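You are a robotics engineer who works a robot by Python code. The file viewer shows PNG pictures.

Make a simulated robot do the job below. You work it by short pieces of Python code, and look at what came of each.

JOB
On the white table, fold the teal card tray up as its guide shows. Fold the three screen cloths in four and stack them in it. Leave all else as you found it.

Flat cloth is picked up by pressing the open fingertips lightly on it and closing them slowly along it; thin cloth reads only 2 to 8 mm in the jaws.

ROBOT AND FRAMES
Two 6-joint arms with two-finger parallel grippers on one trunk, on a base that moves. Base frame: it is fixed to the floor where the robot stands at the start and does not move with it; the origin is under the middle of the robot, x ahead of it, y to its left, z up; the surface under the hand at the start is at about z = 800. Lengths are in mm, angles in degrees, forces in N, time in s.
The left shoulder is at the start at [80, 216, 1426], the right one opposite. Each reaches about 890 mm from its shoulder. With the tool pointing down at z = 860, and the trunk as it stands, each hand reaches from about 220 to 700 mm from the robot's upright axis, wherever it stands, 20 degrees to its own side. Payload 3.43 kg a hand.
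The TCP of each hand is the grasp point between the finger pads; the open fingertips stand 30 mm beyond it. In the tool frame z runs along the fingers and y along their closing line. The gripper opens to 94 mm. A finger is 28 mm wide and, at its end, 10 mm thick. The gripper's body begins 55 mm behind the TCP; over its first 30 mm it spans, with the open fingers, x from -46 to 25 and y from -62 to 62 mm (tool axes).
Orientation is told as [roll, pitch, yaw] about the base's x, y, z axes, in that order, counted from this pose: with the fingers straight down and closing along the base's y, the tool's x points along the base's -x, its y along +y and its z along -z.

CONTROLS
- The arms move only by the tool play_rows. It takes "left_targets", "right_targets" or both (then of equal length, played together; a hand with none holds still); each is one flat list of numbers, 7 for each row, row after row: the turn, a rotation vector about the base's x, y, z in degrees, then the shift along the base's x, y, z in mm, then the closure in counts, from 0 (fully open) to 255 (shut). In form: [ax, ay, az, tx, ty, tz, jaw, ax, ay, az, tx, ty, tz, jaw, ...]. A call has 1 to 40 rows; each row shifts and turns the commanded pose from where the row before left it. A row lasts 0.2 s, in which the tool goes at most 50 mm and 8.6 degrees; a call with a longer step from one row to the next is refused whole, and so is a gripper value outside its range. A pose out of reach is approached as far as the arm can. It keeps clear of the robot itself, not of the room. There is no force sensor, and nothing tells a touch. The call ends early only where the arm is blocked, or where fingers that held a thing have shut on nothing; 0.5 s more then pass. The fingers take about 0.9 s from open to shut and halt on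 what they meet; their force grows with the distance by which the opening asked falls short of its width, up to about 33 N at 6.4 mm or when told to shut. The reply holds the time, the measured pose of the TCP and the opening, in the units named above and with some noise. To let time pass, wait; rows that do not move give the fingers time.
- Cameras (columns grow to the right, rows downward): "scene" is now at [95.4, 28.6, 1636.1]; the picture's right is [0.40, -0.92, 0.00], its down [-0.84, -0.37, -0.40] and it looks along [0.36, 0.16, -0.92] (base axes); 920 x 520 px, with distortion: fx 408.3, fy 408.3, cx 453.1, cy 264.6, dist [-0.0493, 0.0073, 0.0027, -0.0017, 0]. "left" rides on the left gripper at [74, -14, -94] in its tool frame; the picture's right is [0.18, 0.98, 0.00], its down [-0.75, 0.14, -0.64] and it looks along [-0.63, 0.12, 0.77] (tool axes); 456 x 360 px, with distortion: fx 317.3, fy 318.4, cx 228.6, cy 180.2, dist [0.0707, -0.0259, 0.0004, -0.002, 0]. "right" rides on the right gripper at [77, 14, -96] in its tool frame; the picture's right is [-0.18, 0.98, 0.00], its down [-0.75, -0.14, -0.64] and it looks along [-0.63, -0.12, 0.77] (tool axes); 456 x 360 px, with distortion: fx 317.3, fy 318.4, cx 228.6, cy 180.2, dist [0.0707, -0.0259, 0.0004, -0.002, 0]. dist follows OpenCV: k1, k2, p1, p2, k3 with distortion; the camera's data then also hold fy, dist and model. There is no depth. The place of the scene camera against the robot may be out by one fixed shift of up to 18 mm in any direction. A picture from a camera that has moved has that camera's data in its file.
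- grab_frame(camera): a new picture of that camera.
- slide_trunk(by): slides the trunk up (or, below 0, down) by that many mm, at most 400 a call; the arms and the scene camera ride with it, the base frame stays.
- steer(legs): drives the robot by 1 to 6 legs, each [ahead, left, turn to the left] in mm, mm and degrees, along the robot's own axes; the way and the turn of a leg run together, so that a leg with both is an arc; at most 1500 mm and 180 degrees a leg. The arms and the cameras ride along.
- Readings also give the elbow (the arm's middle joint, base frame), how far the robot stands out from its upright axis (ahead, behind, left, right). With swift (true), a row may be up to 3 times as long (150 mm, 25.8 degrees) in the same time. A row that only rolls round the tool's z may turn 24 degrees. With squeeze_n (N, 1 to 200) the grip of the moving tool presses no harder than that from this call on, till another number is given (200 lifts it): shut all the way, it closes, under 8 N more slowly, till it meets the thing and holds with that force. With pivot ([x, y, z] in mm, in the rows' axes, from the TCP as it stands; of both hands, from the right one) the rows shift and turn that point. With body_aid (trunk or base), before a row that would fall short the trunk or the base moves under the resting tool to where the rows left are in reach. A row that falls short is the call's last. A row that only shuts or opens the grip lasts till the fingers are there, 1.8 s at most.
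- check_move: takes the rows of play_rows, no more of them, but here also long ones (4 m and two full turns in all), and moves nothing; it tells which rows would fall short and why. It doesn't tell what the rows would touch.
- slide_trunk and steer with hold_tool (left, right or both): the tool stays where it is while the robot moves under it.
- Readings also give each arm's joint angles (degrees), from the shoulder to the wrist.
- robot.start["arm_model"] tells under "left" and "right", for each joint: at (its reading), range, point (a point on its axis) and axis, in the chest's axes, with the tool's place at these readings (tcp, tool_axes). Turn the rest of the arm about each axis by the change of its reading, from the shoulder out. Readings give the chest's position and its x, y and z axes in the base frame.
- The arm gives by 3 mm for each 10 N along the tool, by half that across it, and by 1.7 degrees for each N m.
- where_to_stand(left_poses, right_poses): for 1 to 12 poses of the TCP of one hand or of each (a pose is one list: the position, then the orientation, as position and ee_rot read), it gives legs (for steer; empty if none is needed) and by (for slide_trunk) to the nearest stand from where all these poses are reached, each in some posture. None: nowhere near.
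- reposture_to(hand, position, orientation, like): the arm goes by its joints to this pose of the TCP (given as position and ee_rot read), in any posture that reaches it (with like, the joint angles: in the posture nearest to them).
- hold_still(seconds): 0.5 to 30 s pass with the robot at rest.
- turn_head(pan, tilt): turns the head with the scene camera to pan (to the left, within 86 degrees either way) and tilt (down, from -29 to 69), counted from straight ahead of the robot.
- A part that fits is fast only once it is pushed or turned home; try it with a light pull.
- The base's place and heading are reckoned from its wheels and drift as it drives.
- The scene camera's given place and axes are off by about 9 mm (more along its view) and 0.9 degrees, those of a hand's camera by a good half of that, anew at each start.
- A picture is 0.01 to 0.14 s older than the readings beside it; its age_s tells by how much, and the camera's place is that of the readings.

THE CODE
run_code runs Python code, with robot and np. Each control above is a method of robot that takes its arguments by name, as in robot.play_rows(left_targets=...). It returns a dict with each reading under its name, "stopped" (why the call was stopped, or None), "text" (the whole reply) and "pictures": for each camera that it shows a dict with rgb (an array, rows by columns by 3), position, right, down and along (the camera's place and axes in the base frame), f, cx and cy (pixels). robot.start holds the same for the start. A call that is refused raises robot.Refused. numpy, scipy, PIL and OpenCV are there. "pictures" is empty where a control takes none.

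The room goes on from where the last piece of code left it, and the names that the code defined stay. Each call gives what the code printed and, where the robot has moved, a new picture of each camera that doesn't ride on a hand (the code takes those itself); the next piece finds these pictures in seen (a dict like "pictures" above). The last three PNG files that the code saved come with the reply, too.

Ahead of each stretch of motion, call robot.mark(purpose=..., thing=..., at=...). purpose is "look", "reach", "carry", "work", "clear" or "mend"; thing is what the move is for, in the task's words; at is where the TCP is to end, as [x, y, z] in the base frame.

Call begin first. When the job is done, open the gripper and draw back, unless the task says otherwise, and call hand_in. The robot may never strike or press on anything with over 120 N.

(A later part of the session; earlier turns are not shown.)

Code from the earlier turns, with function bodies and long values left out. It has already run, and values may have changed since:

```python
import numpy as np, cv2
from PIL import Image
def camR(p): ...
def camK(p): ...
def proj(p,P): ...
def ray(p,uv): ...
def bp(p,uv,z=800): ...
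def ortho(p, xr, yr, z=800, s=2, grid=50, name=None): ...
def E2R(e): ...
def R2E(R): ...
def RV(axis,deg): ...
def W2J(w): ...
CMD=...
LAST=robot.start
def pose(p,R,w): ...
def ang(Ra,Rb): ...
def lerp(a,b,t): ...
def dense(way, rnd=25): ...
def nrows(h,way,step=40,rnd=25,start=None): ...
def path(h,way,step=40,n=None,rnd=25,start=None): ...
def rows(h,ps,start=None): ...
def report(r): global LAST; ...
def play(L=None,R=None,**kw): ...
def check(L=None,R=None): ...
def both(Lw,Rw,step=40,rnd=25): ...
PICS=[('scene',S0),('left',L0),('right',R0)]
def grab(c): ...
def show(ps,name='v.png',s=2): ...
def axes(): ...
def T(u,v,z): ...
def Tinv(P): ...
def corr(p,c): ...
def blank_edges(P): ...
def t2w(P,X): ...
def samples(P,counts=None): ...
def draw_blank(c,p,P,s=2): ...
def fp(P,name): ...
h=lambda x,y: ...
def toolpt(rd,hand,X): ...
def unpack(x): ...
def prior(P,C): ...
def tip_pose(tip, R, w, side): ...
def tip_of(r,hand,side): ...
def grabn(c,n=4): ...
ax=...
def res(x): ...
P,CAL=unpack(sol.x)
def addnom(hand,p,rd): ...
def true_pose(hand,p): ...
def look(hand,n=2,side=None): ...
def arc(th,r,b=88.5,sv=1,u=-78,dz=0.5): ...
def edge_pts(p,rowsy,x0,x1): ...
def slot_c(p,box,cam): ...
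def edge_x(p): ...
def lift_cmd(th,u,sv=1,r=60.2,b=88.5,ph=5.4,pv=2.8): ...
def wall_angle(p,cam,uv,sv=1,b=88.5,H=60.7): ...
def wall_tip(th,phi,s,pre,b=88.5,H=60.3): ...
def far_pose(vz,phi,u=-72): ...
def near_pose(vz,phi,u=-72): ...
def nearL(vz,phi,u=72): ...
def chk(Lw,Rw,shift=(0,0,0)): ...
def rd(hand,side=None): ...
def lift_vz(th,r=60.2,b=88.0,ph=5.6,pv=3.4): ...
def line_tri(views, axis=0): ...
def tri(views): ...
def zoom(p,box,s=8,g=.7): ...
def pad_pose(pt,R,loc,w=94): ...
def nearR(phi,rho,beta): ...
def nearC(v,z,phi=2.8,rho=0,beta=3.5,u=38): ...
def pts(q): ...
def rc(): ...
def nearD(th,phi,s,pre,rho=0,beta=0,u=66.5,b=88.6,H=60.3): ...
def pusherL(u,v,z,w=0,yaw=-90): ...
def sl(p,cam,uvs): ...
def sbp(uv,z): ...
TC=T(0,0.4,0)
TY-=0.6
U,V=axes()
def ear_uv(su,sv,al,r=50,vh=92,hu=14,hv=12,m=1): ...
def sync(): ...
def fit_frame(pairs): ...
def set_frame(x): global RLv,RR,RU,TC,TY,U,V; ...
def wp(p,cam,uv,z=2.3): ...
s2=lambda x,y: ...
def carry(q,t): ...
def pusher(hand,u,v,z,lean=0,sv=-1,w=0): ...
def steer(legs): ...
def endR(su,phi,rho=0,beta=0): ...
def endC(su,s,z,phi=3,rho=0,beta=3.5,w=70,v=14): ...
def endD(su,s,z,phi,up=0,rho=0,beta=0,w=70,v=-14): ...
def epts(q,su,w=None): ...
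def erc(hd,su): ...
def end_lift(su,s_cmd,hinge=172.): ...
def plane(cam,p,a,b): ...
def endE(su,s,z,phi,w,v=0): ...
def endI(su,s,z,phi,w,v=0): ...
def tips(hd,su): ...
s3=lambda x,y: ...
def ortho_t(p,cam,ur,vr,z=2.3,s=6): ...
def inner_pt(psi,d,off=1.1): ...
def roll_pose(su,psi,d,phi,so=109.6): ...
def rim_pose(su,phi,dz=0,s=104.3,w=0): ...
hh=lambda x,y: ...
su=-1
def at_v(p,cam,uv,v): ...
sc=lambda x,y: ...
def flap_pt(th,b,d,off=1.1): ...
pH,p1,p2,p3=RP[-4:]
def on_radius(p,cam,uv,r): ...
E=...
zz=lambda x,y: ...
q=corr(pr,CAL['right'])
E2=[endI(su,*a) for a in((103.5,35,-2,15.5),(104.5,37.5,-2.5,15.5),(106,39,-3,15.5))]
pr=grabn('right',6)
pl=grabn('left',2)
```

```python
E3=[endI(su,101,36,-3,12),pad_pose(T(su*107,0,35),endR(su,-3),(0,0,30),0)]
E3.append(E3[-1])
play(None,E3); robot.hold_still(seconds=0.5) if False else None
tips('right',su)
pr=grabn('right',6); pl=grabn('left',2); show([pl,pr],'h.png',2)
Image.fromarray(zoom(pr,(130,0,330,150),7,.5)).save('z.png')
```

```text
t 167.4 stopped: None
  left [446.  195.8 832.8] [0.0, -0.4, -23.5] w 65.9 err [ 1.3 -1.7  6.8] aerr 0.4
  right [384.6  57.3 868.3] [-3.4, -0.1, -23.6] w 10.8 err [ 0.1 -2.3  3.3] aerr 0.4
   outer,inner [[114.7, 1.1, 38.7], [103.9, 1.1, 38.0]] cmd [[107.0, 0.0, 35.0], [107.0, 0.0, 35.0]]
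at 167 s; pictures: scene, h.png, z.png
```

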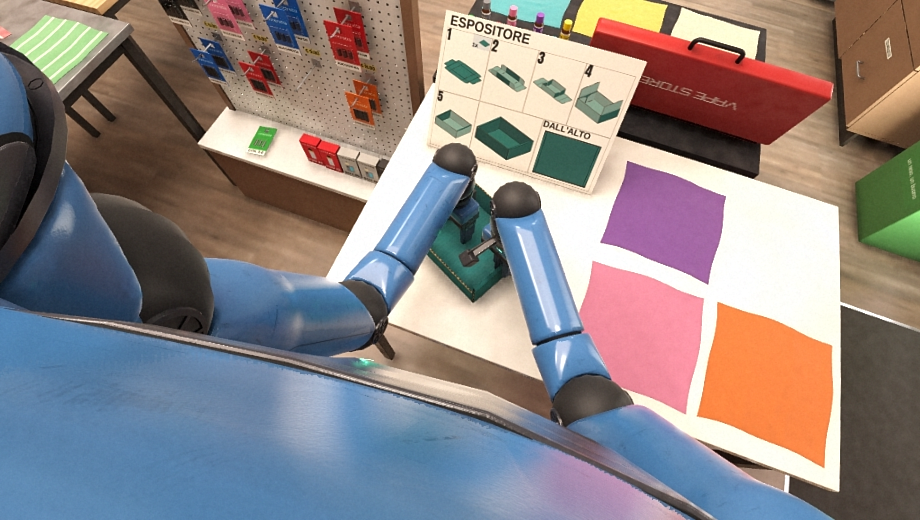

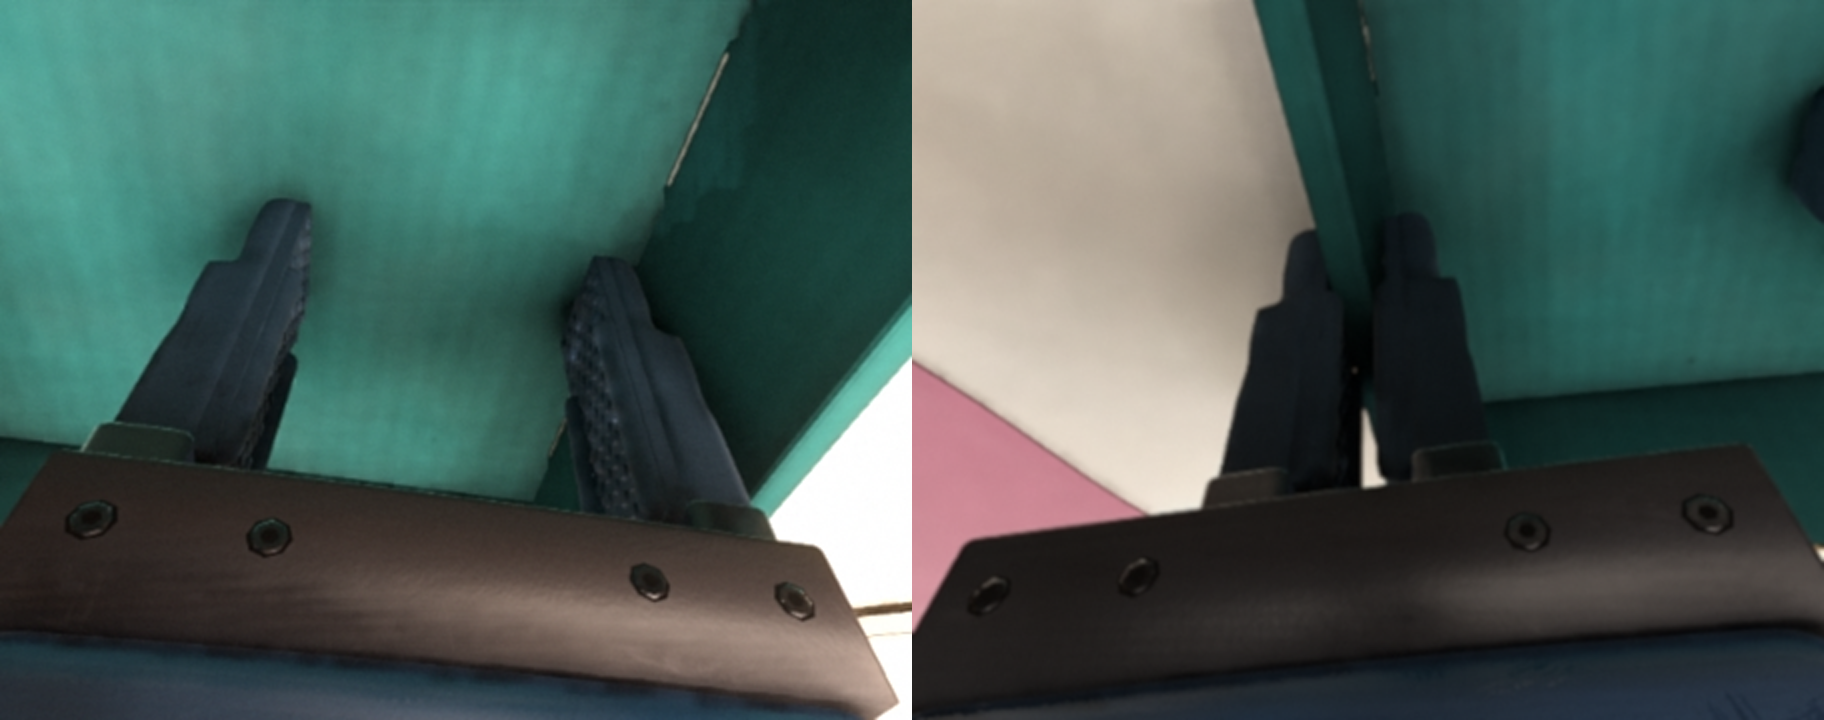

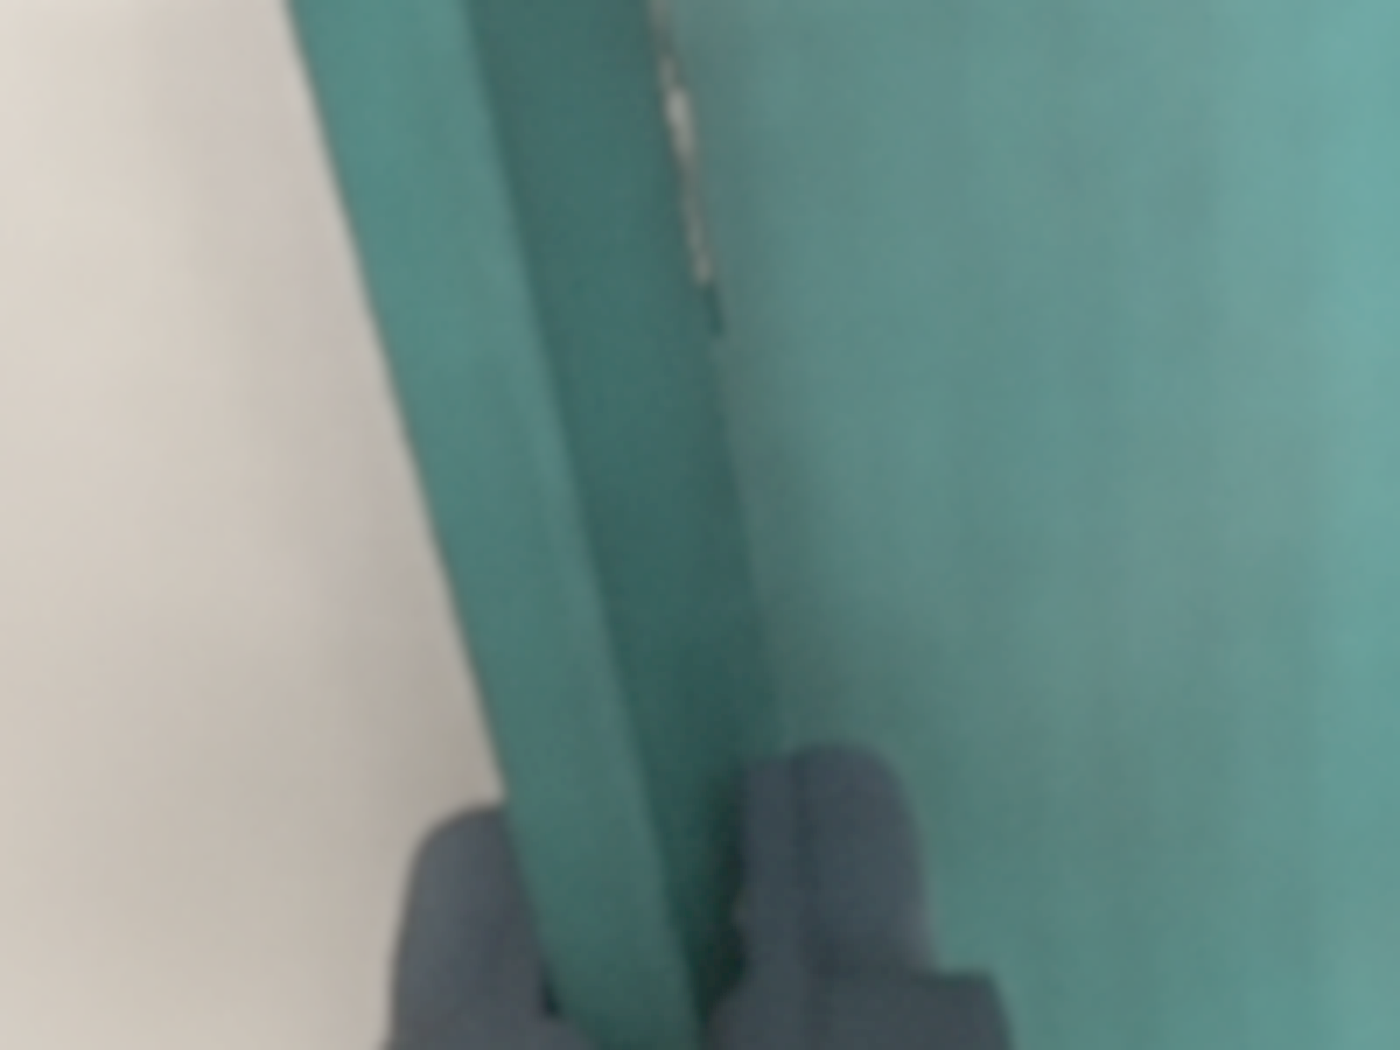

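```python
prA=pr
F=[pad_pose(T(su*108.3,0,z),endR(su,-3.3),(0,0,30),0) for z in(34,31,28,25,24)]
robot.mark(purpose='work',thing='right inner wall of the teal card tray',at=F[-1]['p'].round().tolist())
play(None,F,squeeze_n=12); tips('right',su)
pr=grabn('right',8); pl=grabn('left',2)
Image.fromarray(np.hstack([zoom(prA,(200,0,260,70),12,.5),zoom(pr,(200,0,260,70),12,.5)])).save('z.png'); show([pl,pr],'h.png',2)
```

```text
t 168.6 stopped: None
  left [445.9 195.9 832.8] [0.0, -0.7, -23.5] w 65.9 err [ 1.2 -1.6  6.8] aerr 0.7
  right [384.7  57.6 868.3] [-3.3, -0.3, -23.7] w 11.2 err [ 0.7 -1.  14.3] aerr 0.3
   outer,inner [[114.5, 1.2, 38.7], [103.3, 1.2, 38.0]] cmd [[108.3, -0.0, 24.0], [108.3, -0.0, 24.0]]
at 169 s; pictures: scene, z.png, h.png
```

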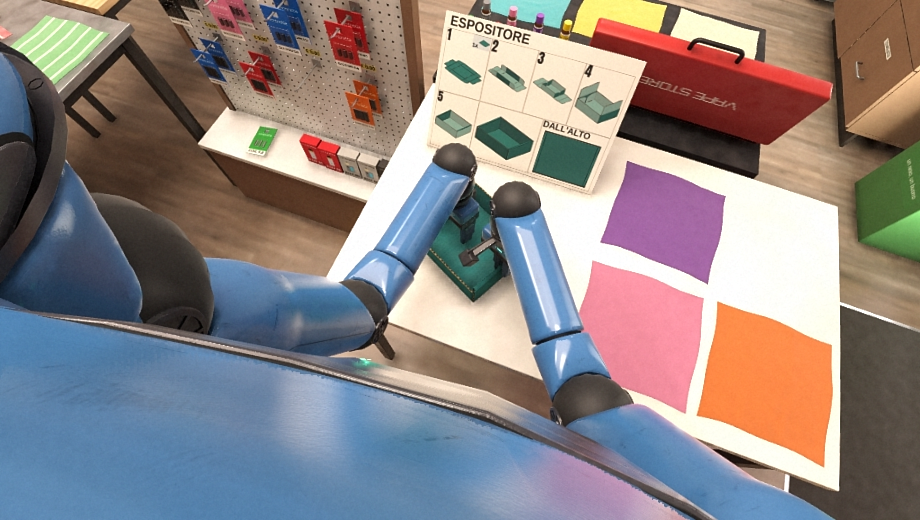

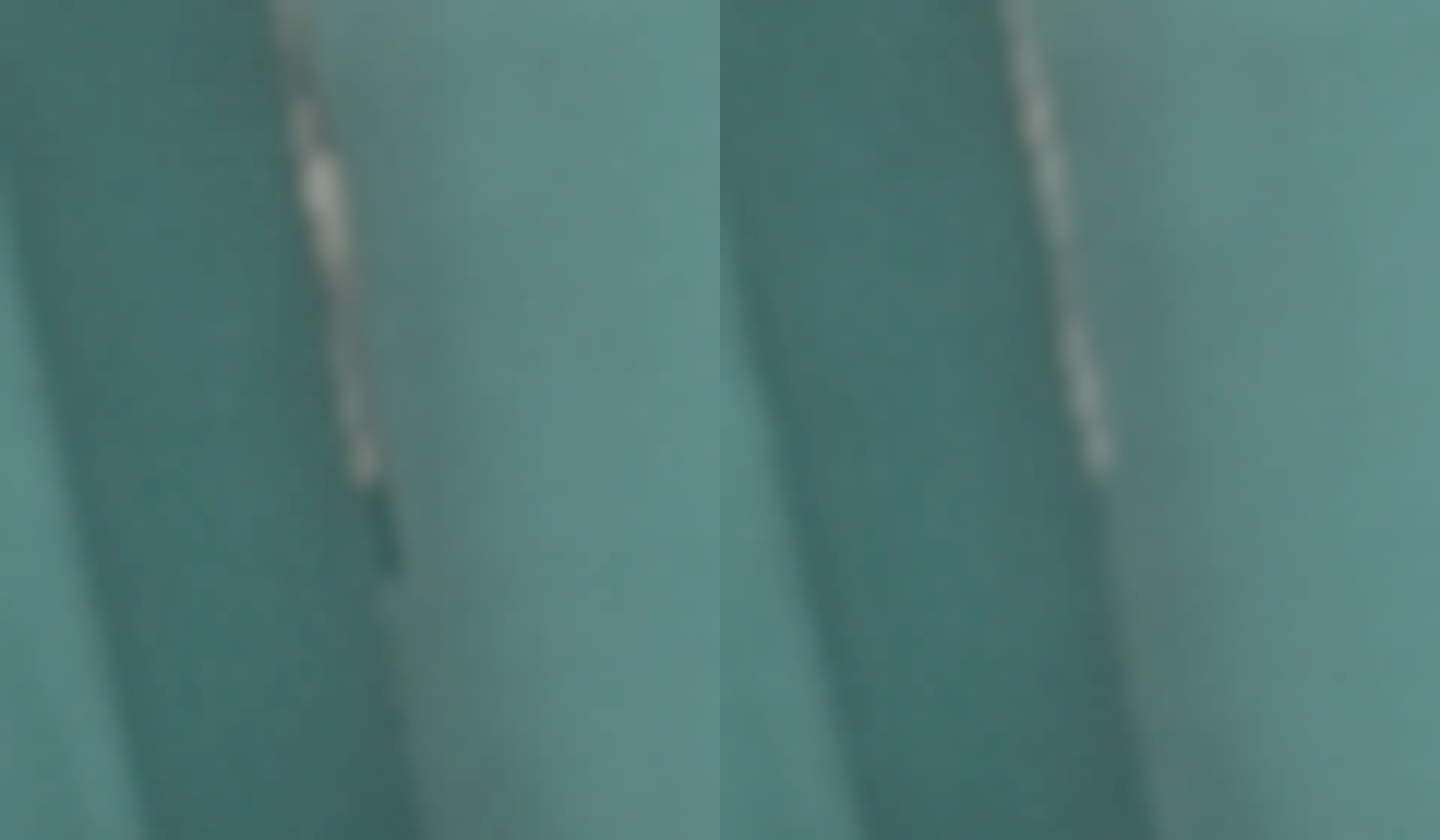

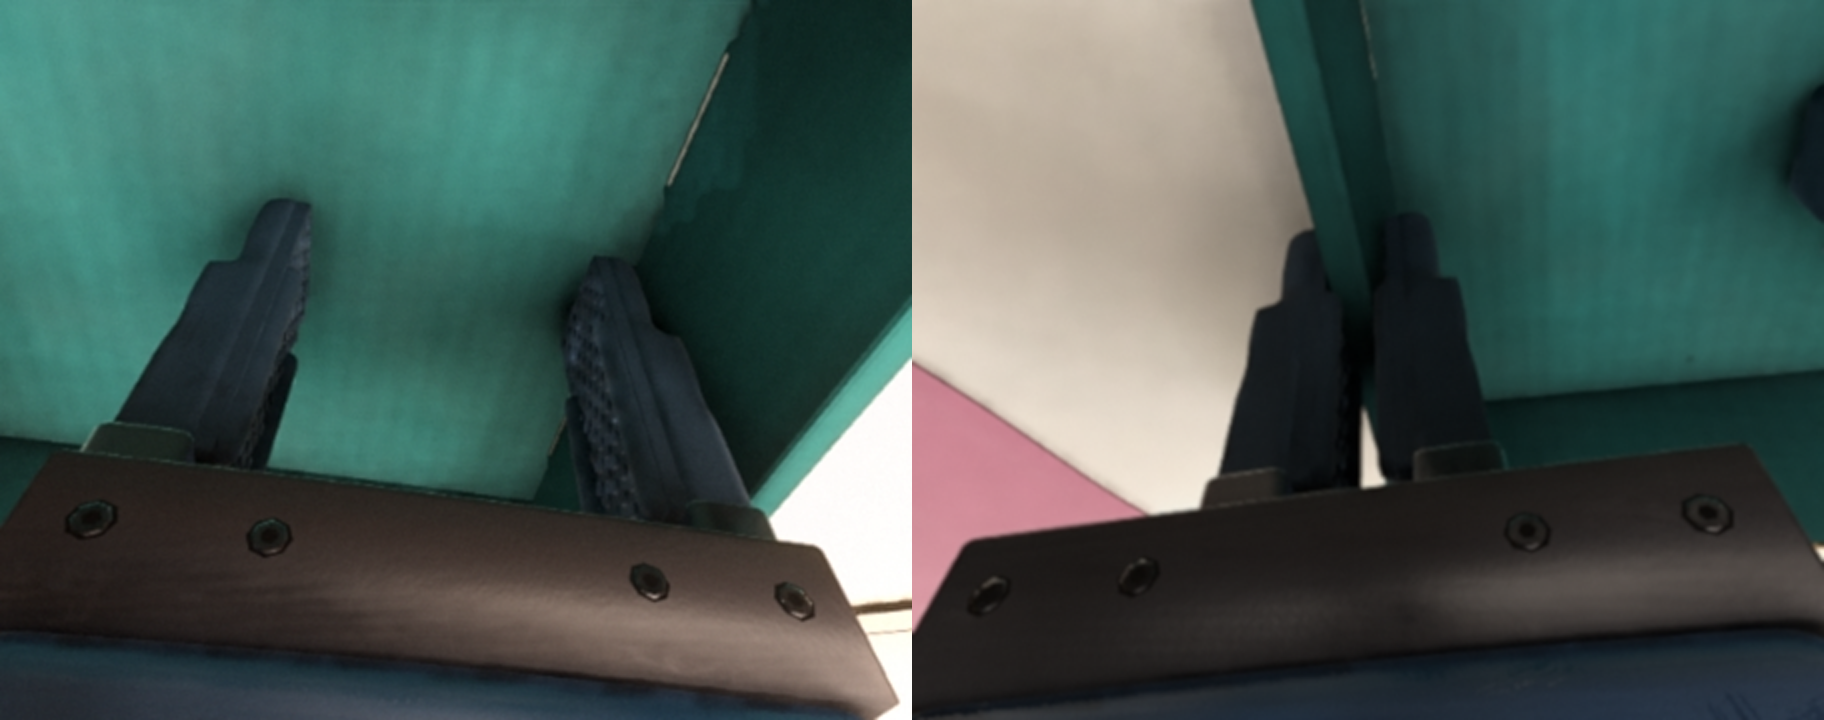

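```python
def prof(p,cam,vr,z=2.7,ur=(-110,-90),s=10):
    im,us=ortho_t(p,cam,ur,vr,z,s); return us,im.astype(float).mean(0)
import matplotlib; matplotlib.use('Agg'); import matplotlib.pyplot as plt
fig,ax=plt.subplots(1,2,figsize=(14,6))
for p,a in((prA,ax[0]),(pr,ax[1])):
    for vr,l in(((-45,-33),'bead'),((-31,-29),'tab end'),((-26,-15),'edge')):
        us,f=prof(p,'right',vr); a.plot(us,f[:,0],label=l+' R'); a.plot(us,f[:,1],'--',label=l+' G')
    a.grid(); a.legend()
plt.savefig('z.png')
Image.fromarray(np.hstack([(255*(ortho_t(p,'right',(-112,-88),(-50,-15),2.7,24)[0]/160.).clip(0,1)**.7).astype(np.uint8) for p in(prA,pr)])).save('z2.png')
```

```text
Traceback (most recent call last):
  File "code111", line 3, in <module>
    import matplotlib; matplotlib.use('Agg'); import matplotlib.pyplot as plt
    ^^^^^^^^^^^^^^^^^
ModuleNotFoundError: No module named 'matplotlib'
at 169 s; pictures: none, as the robot has not moved
```

```python
def ruled(p,cam,ur,vr,z=2.7,s=24,gain=160.):
    im=(255*(ortho_t(p,cam,ur,vr,z,s)[0]/gain).clip(0,1)**.7).astype(np.uint8).copy()
    for u in range(int(ur[0]),int(ur[1])):
        x=int((u-ur[0])*s); cv2.line(im,(x,0),(x,20 if u%5==0 else 8),(255,0,0),1)
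        if u%5==0: cv2.putText(im,str(u),(x-15,36),0,.5,(255,0,0),1)
    return im
Image.fromarray(np.hstack([ruled(p,'right',(-112,-88),(-50,-15)) for p in(prA,pr)])).save('z2.png')
```

```text
at 169 s; pictures: z2.png
```

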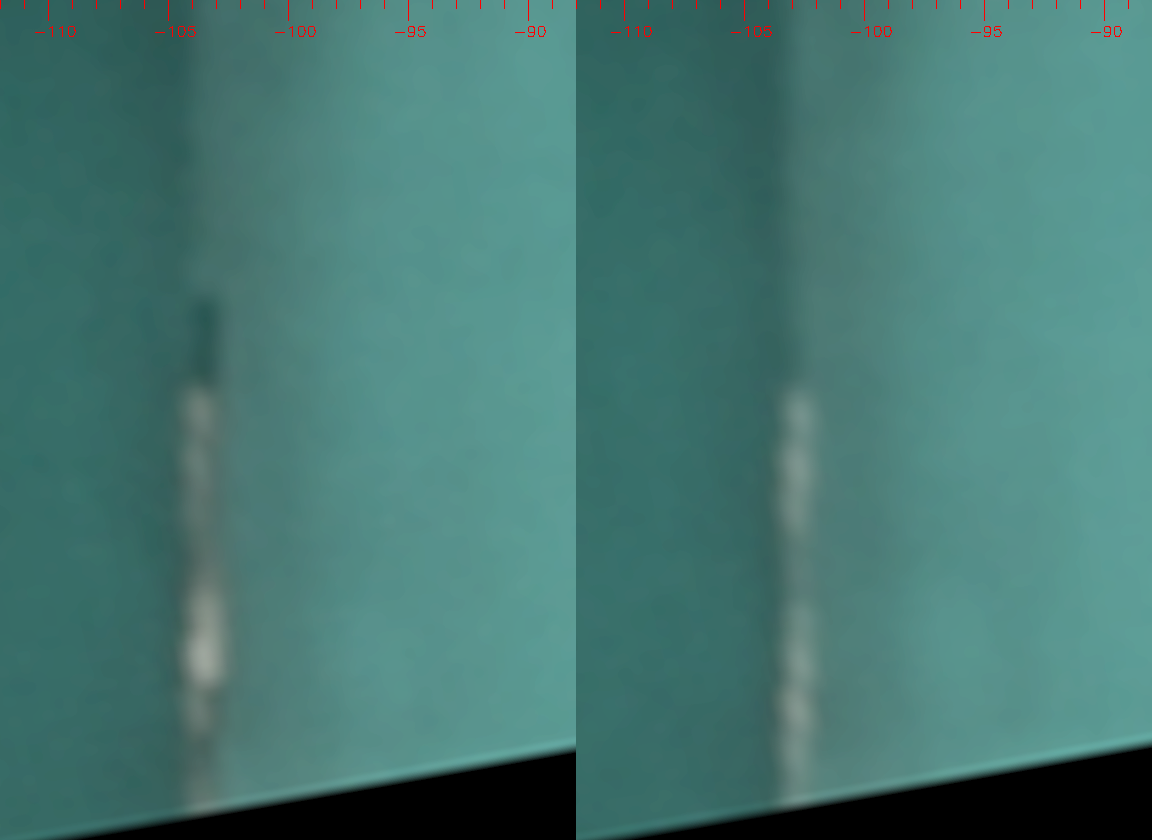

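```python
G=[pad_pose(T(su*s,0,z),endR(su,-3.5),(0,0,30),w) for s,z,w in((111,28,0),(114,31,0),(116,32,19),(117.5,32,19),(117.5,32,19),(117.5,30,19),(117.5,27.5,19))]
play(None,G,squeeze_n=200); tips('right',su)
prB=pr; pr=grabn('right',8); pl=grabn('left',2)
Image.fromarray(np.hstack([ruled(p,'right',(-114,-90),(-50,-15)) for p in(prA,pr)])).save('z2.png'); show([pl,pr],'h.png',2)
```

```text
t 170.4 stopped: None
  left [446.1 196.1 832.8] [-0.1, -0.5, -23.5] w 65.5 err [ 1.4 -1.4  6.8] aerr 0.5
  right [382.7  53.5 861.7] [-3.2, -0.2, -23.6] w 20.2 err [2.3 3.3 4.3] aerr 0.4
   outer,inner [[123.5, 0.9, 32.3], [103.3, 0.9, 31.2]] cmd [[127.0, 0.0, 28.1], [108.0, 0.0, 26.9]]
at 170 s; pictures: scene, z2.png, h.png
```

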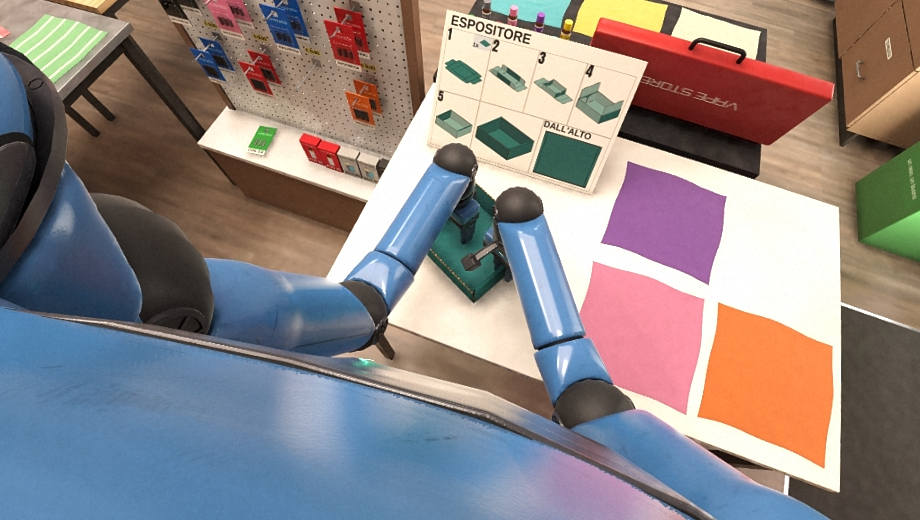

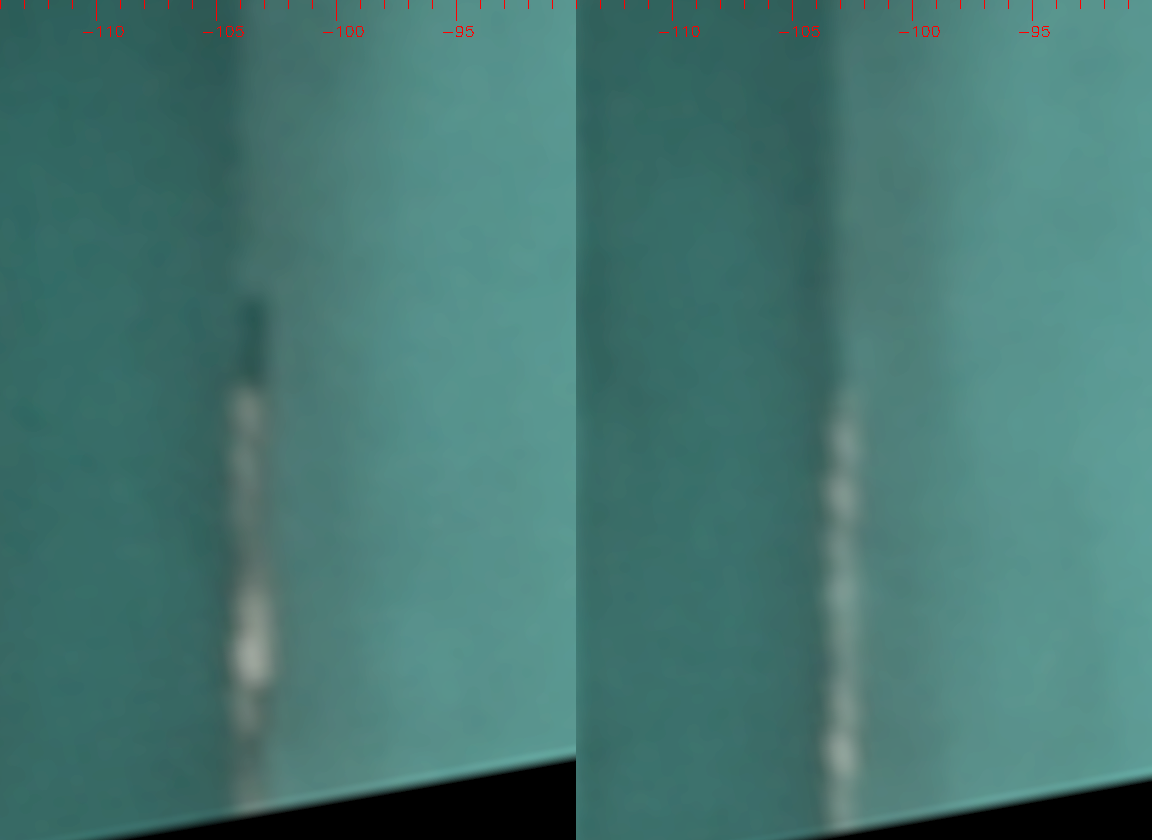

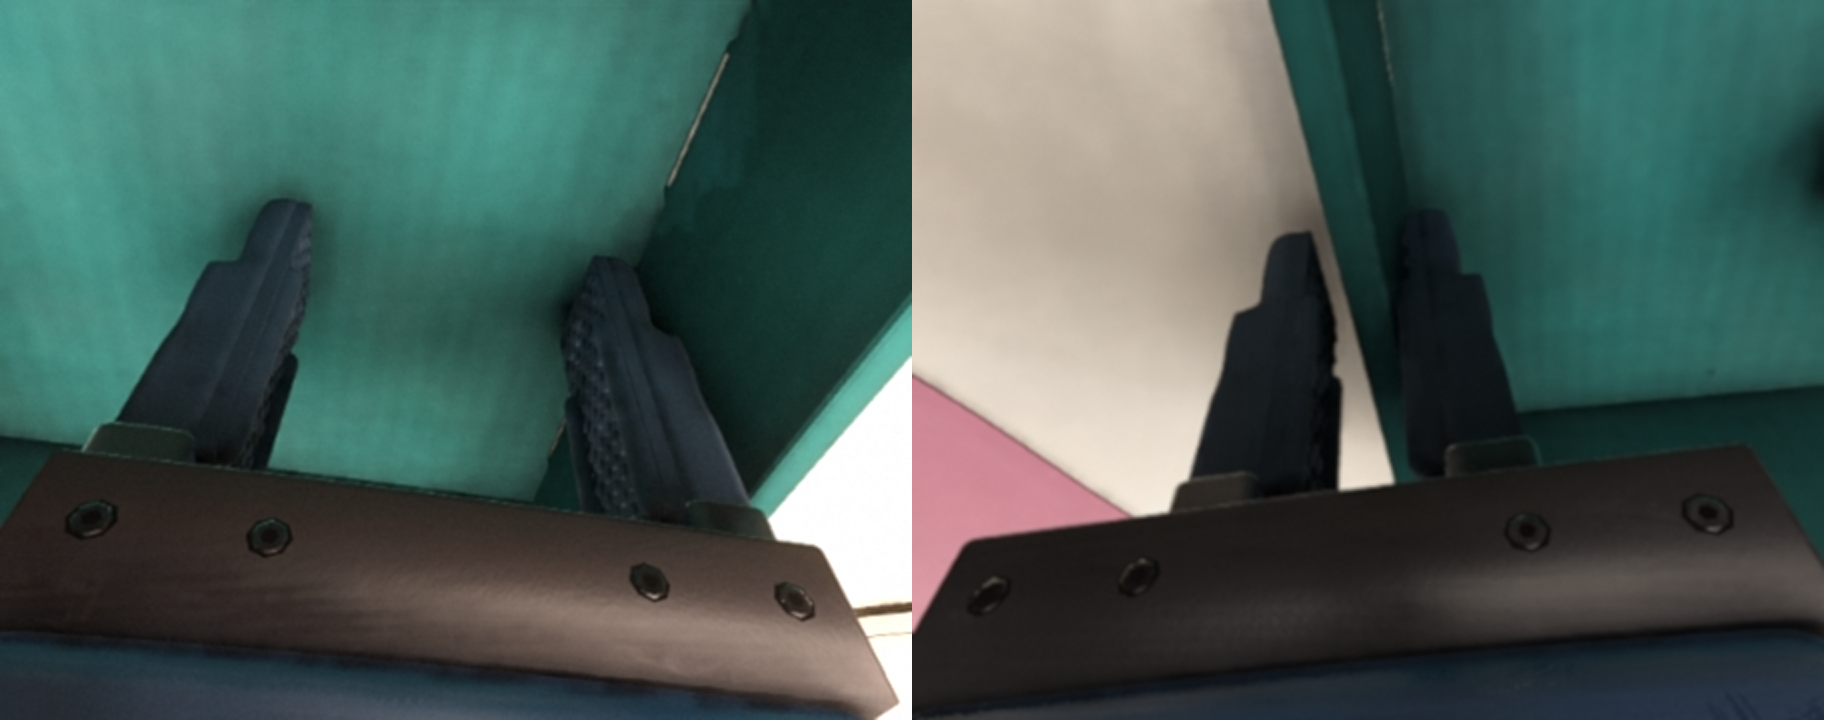

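```python
def speck(p,cam,uv,r=5):
    g=cv2.GaussianBlur(p['rgb'][...,1].astype(float),(0,0),1); bg=cv2.GaussianBlur(g,(0,0),4); d=np.clip(bg-g,0,None)
    x,y=int(round(uv[0])),int(round(uv[1])); w=d[y-r:y+r+1,x-r:x+r+1]; w=np.clip(w-.4*w.max(),0,None); yy,xx=np.mgrid[-r:r+1,-r:r+1]
    return np.round(Tinv(wp(p,cam,(x+(w*xx).sum()/w.sum(),y+(w*yy).sum()/w.sum()),2.7)),1)
print(speck(pH,'right',hh(1803,298)),speck(p3,'right',hh(1753,255)),speck(prA,'right',hh(1691,359)),speck(prB,'right',hh(1690,358)),speck(pr,'right',hh(1710,372)))
LP=[p for c,p in PICS if c=='left']
Image.fromarray(np.hstack([zoom(p,(0,0,456,260),2,.8) for p in(LP[-14],LP[-1])])).save('z.png')
print(len(LP),[np.round(Tinv(p['position']),1).tolist() for p in LP[-16:]])
Image.fromarray(np.hstack([ruled(p,'right',(-122,-92),(-50,-15),z=66,s=20) for p in(prA,prB,pr)])).save('z2.png')
```

```text
[-12.5  73.3   2.7] [-12.4  73.2   2.7] [-15.9  74.2   2.7] [-16.   74.1   2.7] [-16.   74.1   2.7]
69 [[87.6, -75.5, 192.2], [87.6, -75.5, 192.2], [30.6, -74.2, 126.9], [30.7, -74.1, 126.9], [30.6, -74.1, 126.9], [30.6, -74.1, 126.9], [30.6, -74.1, 126.9], [30.6, -74.1, 126.9], [30.4, -74.1, 126.9], [30.3, -74.1, 126.8], [30.3, -74.1, 126.8], [29.5, -74.0, 127.0], [29.4, -73.6, 127.8], [28.7, -73.8, 126.8], [28.7, -74.4, 126.5], [29.1, -74.1, 126.7]]
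at 170 s; pictures: z.png, z2.png
```

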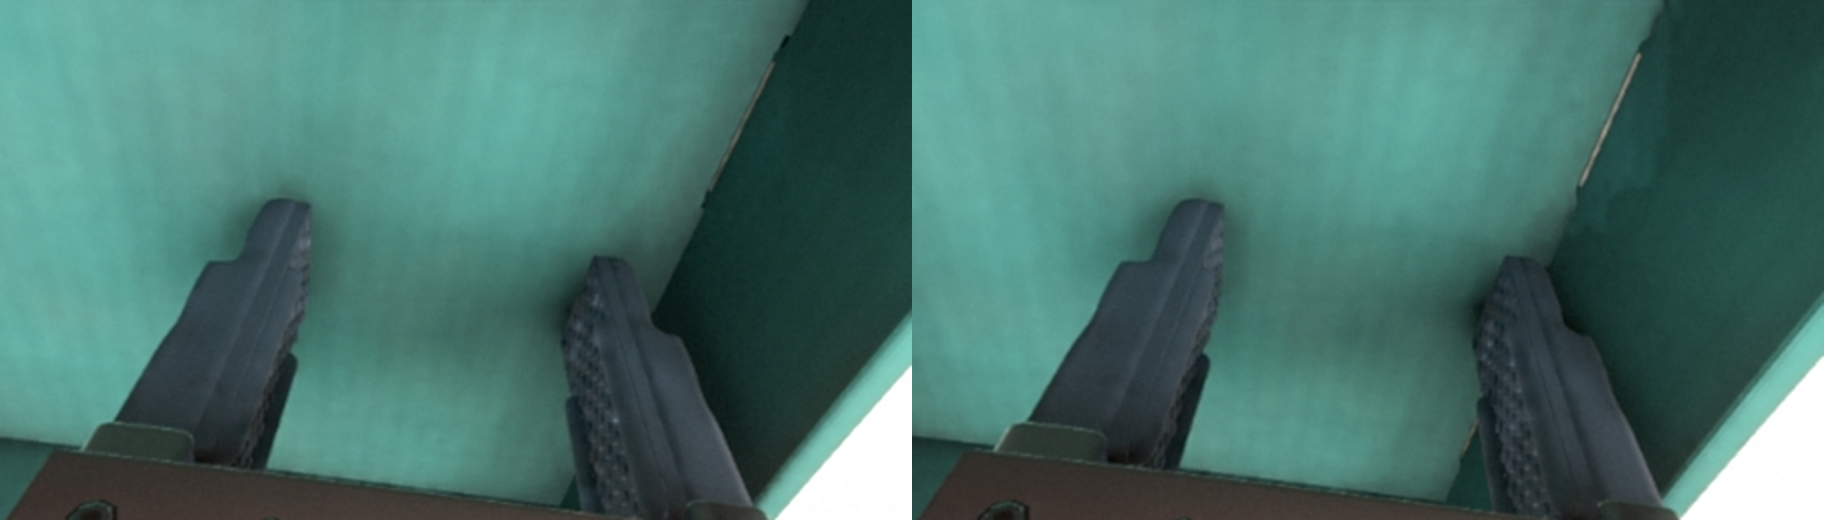

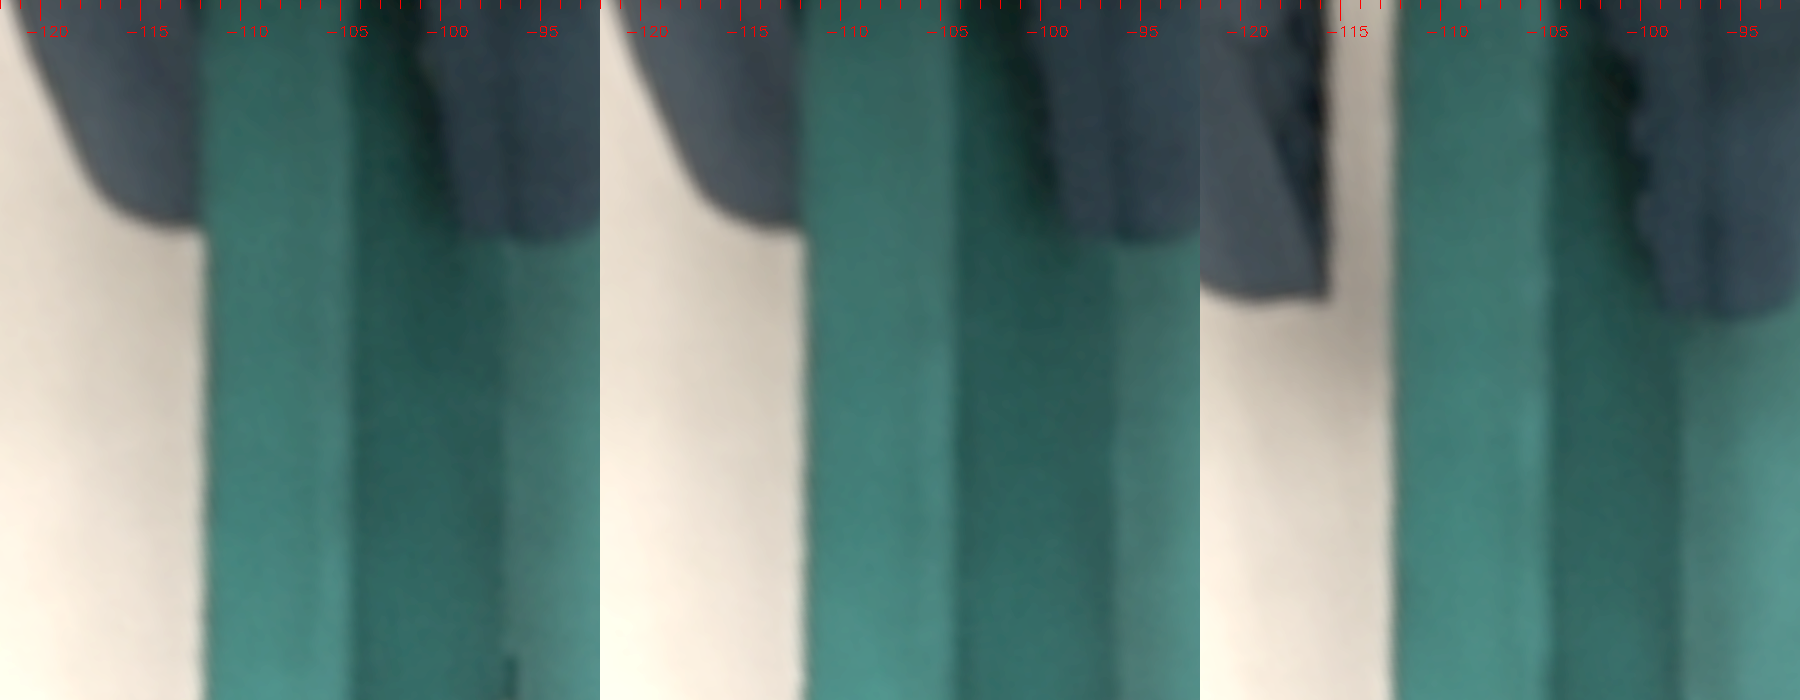

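```python
set_frame([*(TC-3.8*U+0.9*V)[:2],TY])
def tipc(su,s,z,phi,w=0,v=0): return pad_pose(T(su*s,v,z),endR(su,phi),(0,0,30),w)
H1=[tipc(su,108.5,30,-3.5,19),tipc(su,105,35,-3,19),tipc(su,105,52,-4,19),tipc(su,105,70,-6,19),tipc(su,103,77,-8,10),tipc(su,99.5,76,-10,0),tipc(su,99,73,-10,0)]
robot.mark(purpose='reach',thing='top of the right inner wall of the teal card tray',at=H1[-1]['p'].round().tolist())
play(None,H1); tips('right',su)
prC=grabn('right',8)
Image.fromarray(ruled(prC,'right',(-118,-88),(-70,-15),s=16)).save('z2.png'); show([prC],'h.png',2)
```

```text
t 172.6 stopped: None
  left [446.1 196.1 832.7] [-0.1, -0.4, -23.5] w 65.9 err [ 1.4 -1.4  6.7] aerr 0.4
  right [389.   66.9 903. ] [-10.0, 0.1, -23.7] w 0.0 err [0.6 0.4 0.5] aerr 0.1
   outer,inner [[98.4, 0.3, 73.5], [98.4, 0.3, 73.5]] cmd [[99.0, -0.0, 73.0], [99.0, -0.0, 73.0]]
at 173 s; pictures: scene, z2.png, h.png
```

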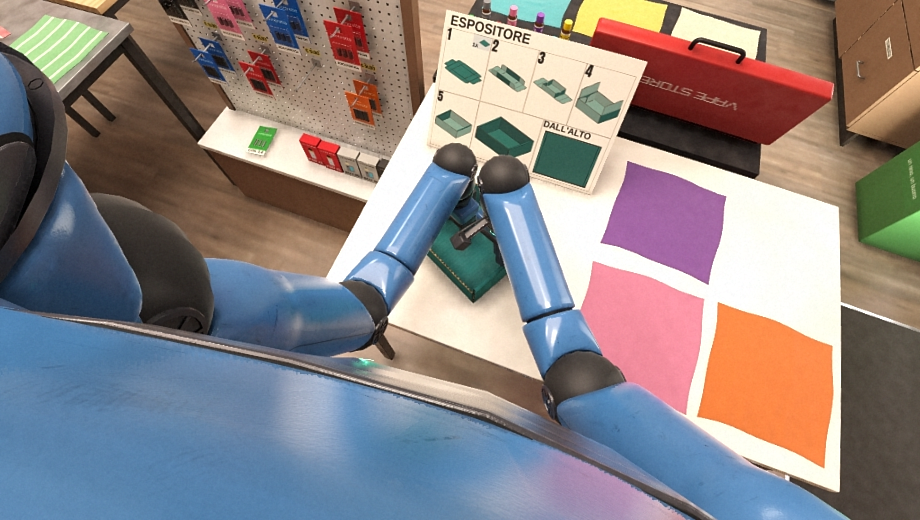

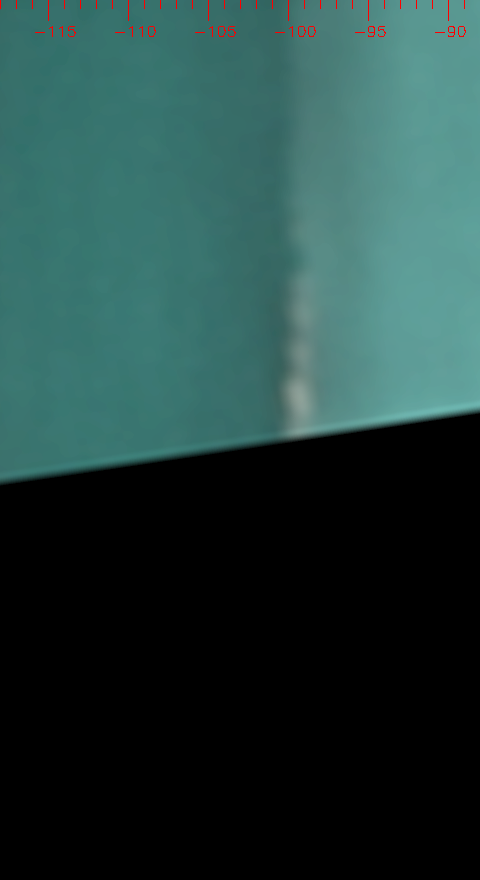

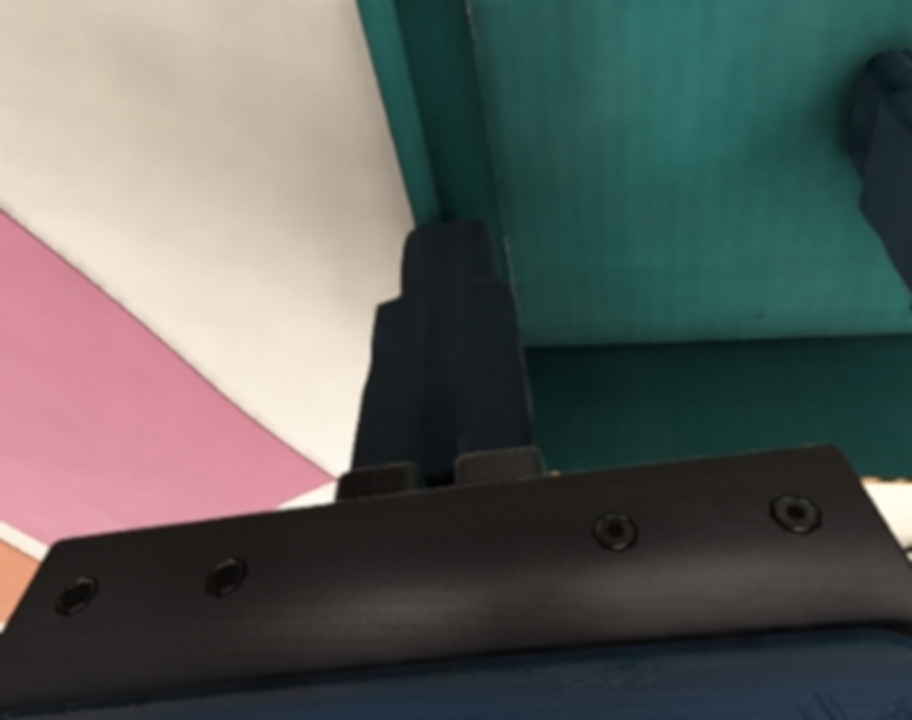

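```python
H2=[tipc(su,s,z,-10) for s,z in((99.5,68),(100,64),(100.5,60),(101,57),(101,57))]
robot.mark(purpose='work',thing='top of the right inner wall of the teal card tray',at=H2[-1]['p'].round().tolist())
play(None,H2); tips('right',su)
prD=grabn('right',8)
Image.fromarray(np.hstack([ruled(p,'right',(-112,-88),(-42,-15),s=20) for p in(prC,prD)]+[ruled(p,'right',(-112,-88),(22,49),s=20) for p in(prC,prD)])).save('z2.png'); show([prC,prD],'h.png',2)
print(speck(prC,'right',h(760,315)))
```

```text
t 173.7 stopped: None
  left [446.  196.1 832.8] [0.0, -0.5, -23.5] w 65.9 err [ 1.3 -1.4  6.8] aerr 0.5
  right [388.7  66.7 895.5] [-10.0, -0.1, -23.7] w 0.0 err [1.1 2.1 9. ] aerr 0.1
   outer,inner [[98.7, 0.2, 66.0], [98.7, 0.2, 66.0]] cmd [[101.0, -0.0, 57.0], [101.0, -0.0, 57.0]]
[-12.   73.1   2.7]
at 174 s; pictures: scene, z2.png, h.png
```

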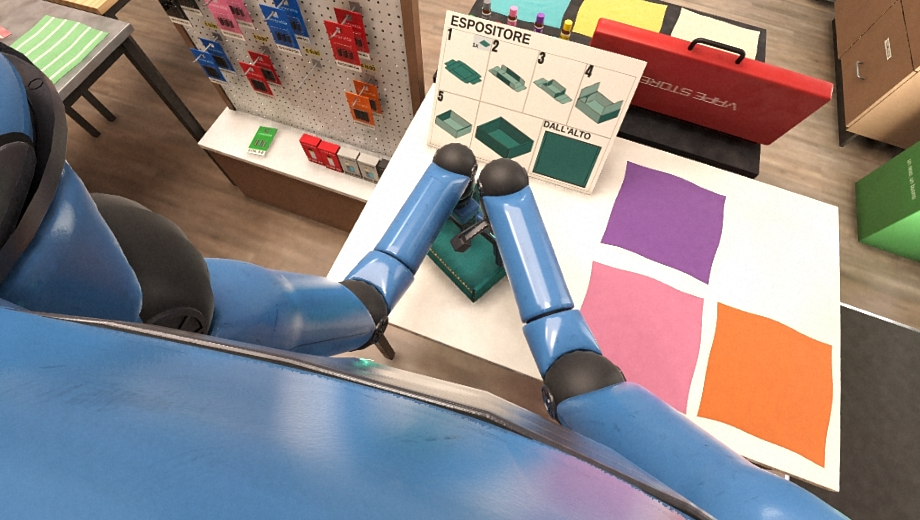

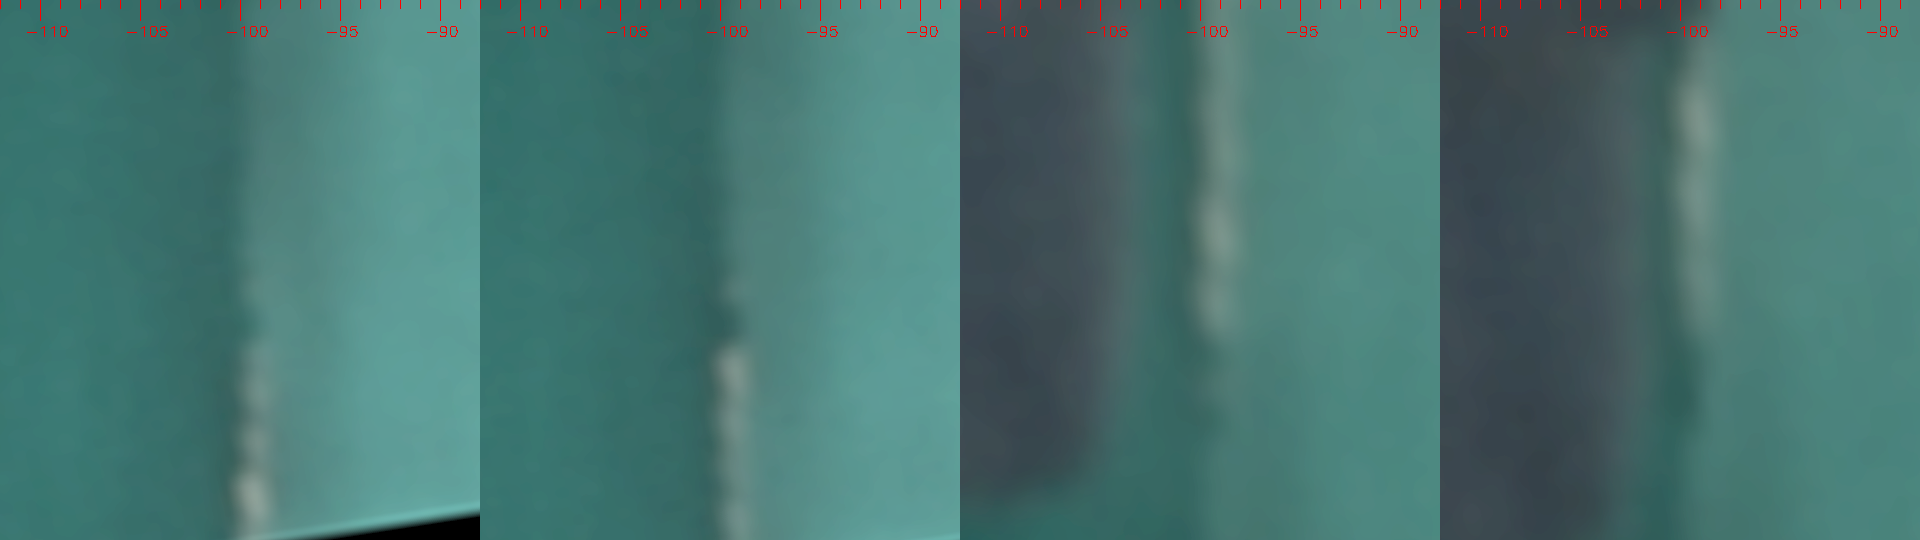

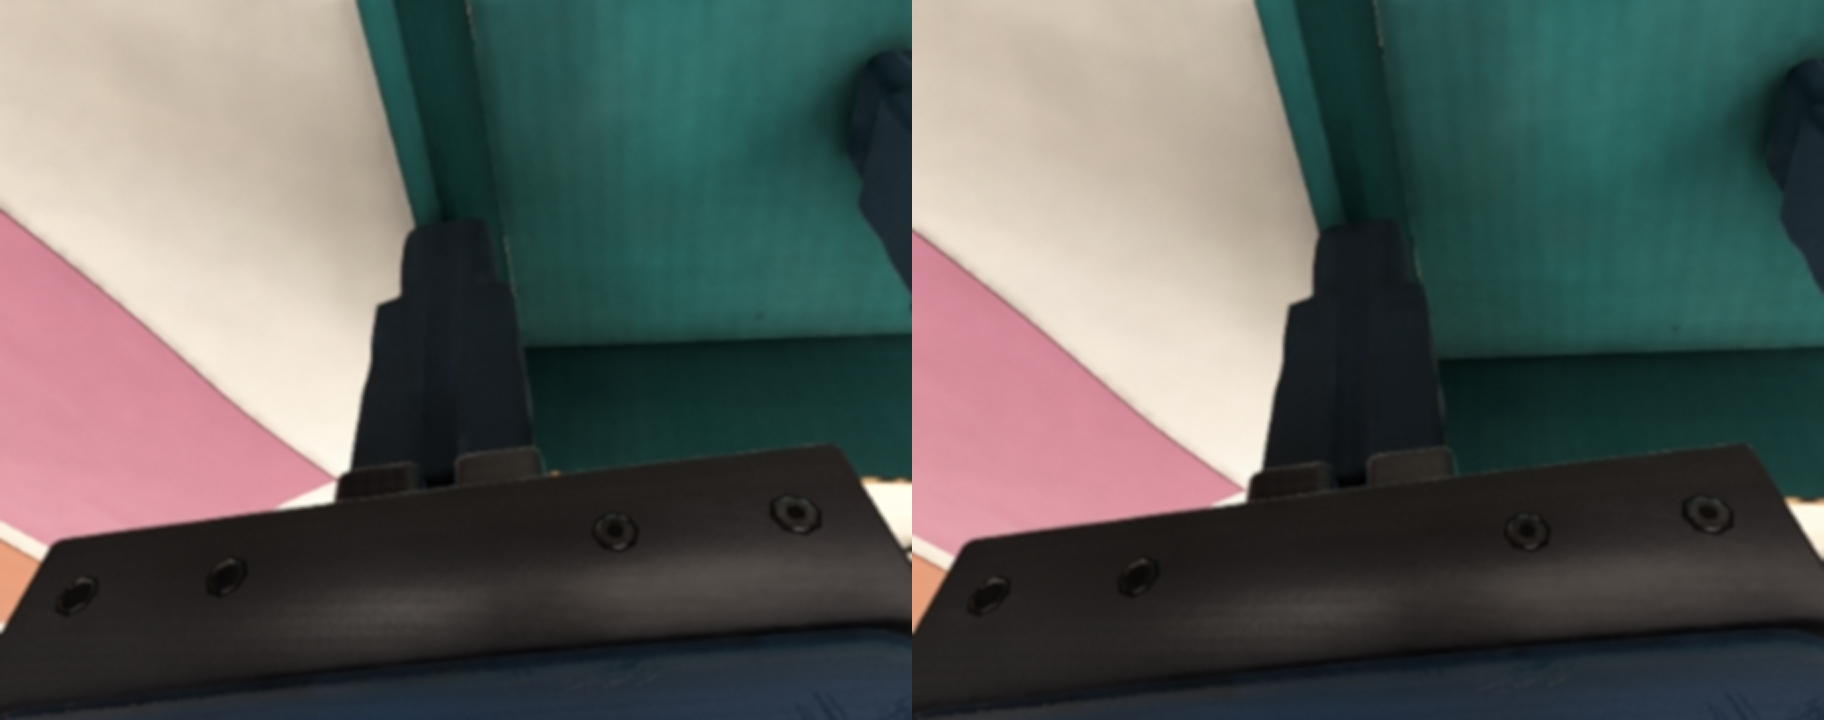

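```python
rd('left'); c0=Tinv(np.array(LAST['left_position'])); print(c0, Tinv(CMD['left']['p']))
so=c0[0]+33
ws=[66,55,44,33,22,11,0,0]; we=[66,66,55,44,33,22,11,0]; ph=[0,-1,-2.5,-4,-5.5,-7,-8,-8.5]; zs=[3,6.5,8,8,8,8,8,8]
K=[tipc(1,so-e/2+.25*i,z,p,w) for i,(w,e,p,z) in enumerate(zip(ws,we,ph,zs))]
K+=[tipc(1,s,z,-9.5) for s,z in((86,9),(90,10),(94,10.5),(97,10.5),(97.5,8),(97.5,5))]
robot.mark(purpose='mend',thing='left inner wall of the teal card tray',at=K[-1]['p'].round().tolist())
play(K,None); tips('left',1); tips('right',-1)
plA=grabn('left',8); pr=grabn('right',2); show([plA,pr],'h.png',2)
Image.fromarray(ruled(plA,'left',(80,110),(-70,-15),s=16)).save('z2.png'); print(speck(pr,'right',hh(1675,328)))
```

```text
left read tcp [48.1  0.9 32.8] err [-0.7  1.8  6.8]
[48.05938702  0.87745085 32.8       ] [48.8 -0.9 26. ]
t 176.8 stopped: None
  left [461.7 235.5 835.6] [8.9, -0.1, -23.7] w 0.0 err [-1.3 -1.7  1. ] aerr 0.6
  right [390.8  69.5 895.6] [-9.5, 0.0, -23.6] w 0.0 err [3.2 4.9 9.1] aerr 0.5
   outer,inner [[95.1, -0.4, 6.0], [95.1, -0.4, 6.0]] cmd [[97.5, 0.0, 5.0], [97.5, 0.0, 5.0]]
   outer,inner [[95.0, 1.0, 66.0], [95.0, 1.0, 66.0]] cmd [[101.0, -0.0, 57.0], [101.0, -0.0, 57.0]]
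[-7.8 74.8  2.7]
at 177 s; pictures: scene, h.png, z2.png
```

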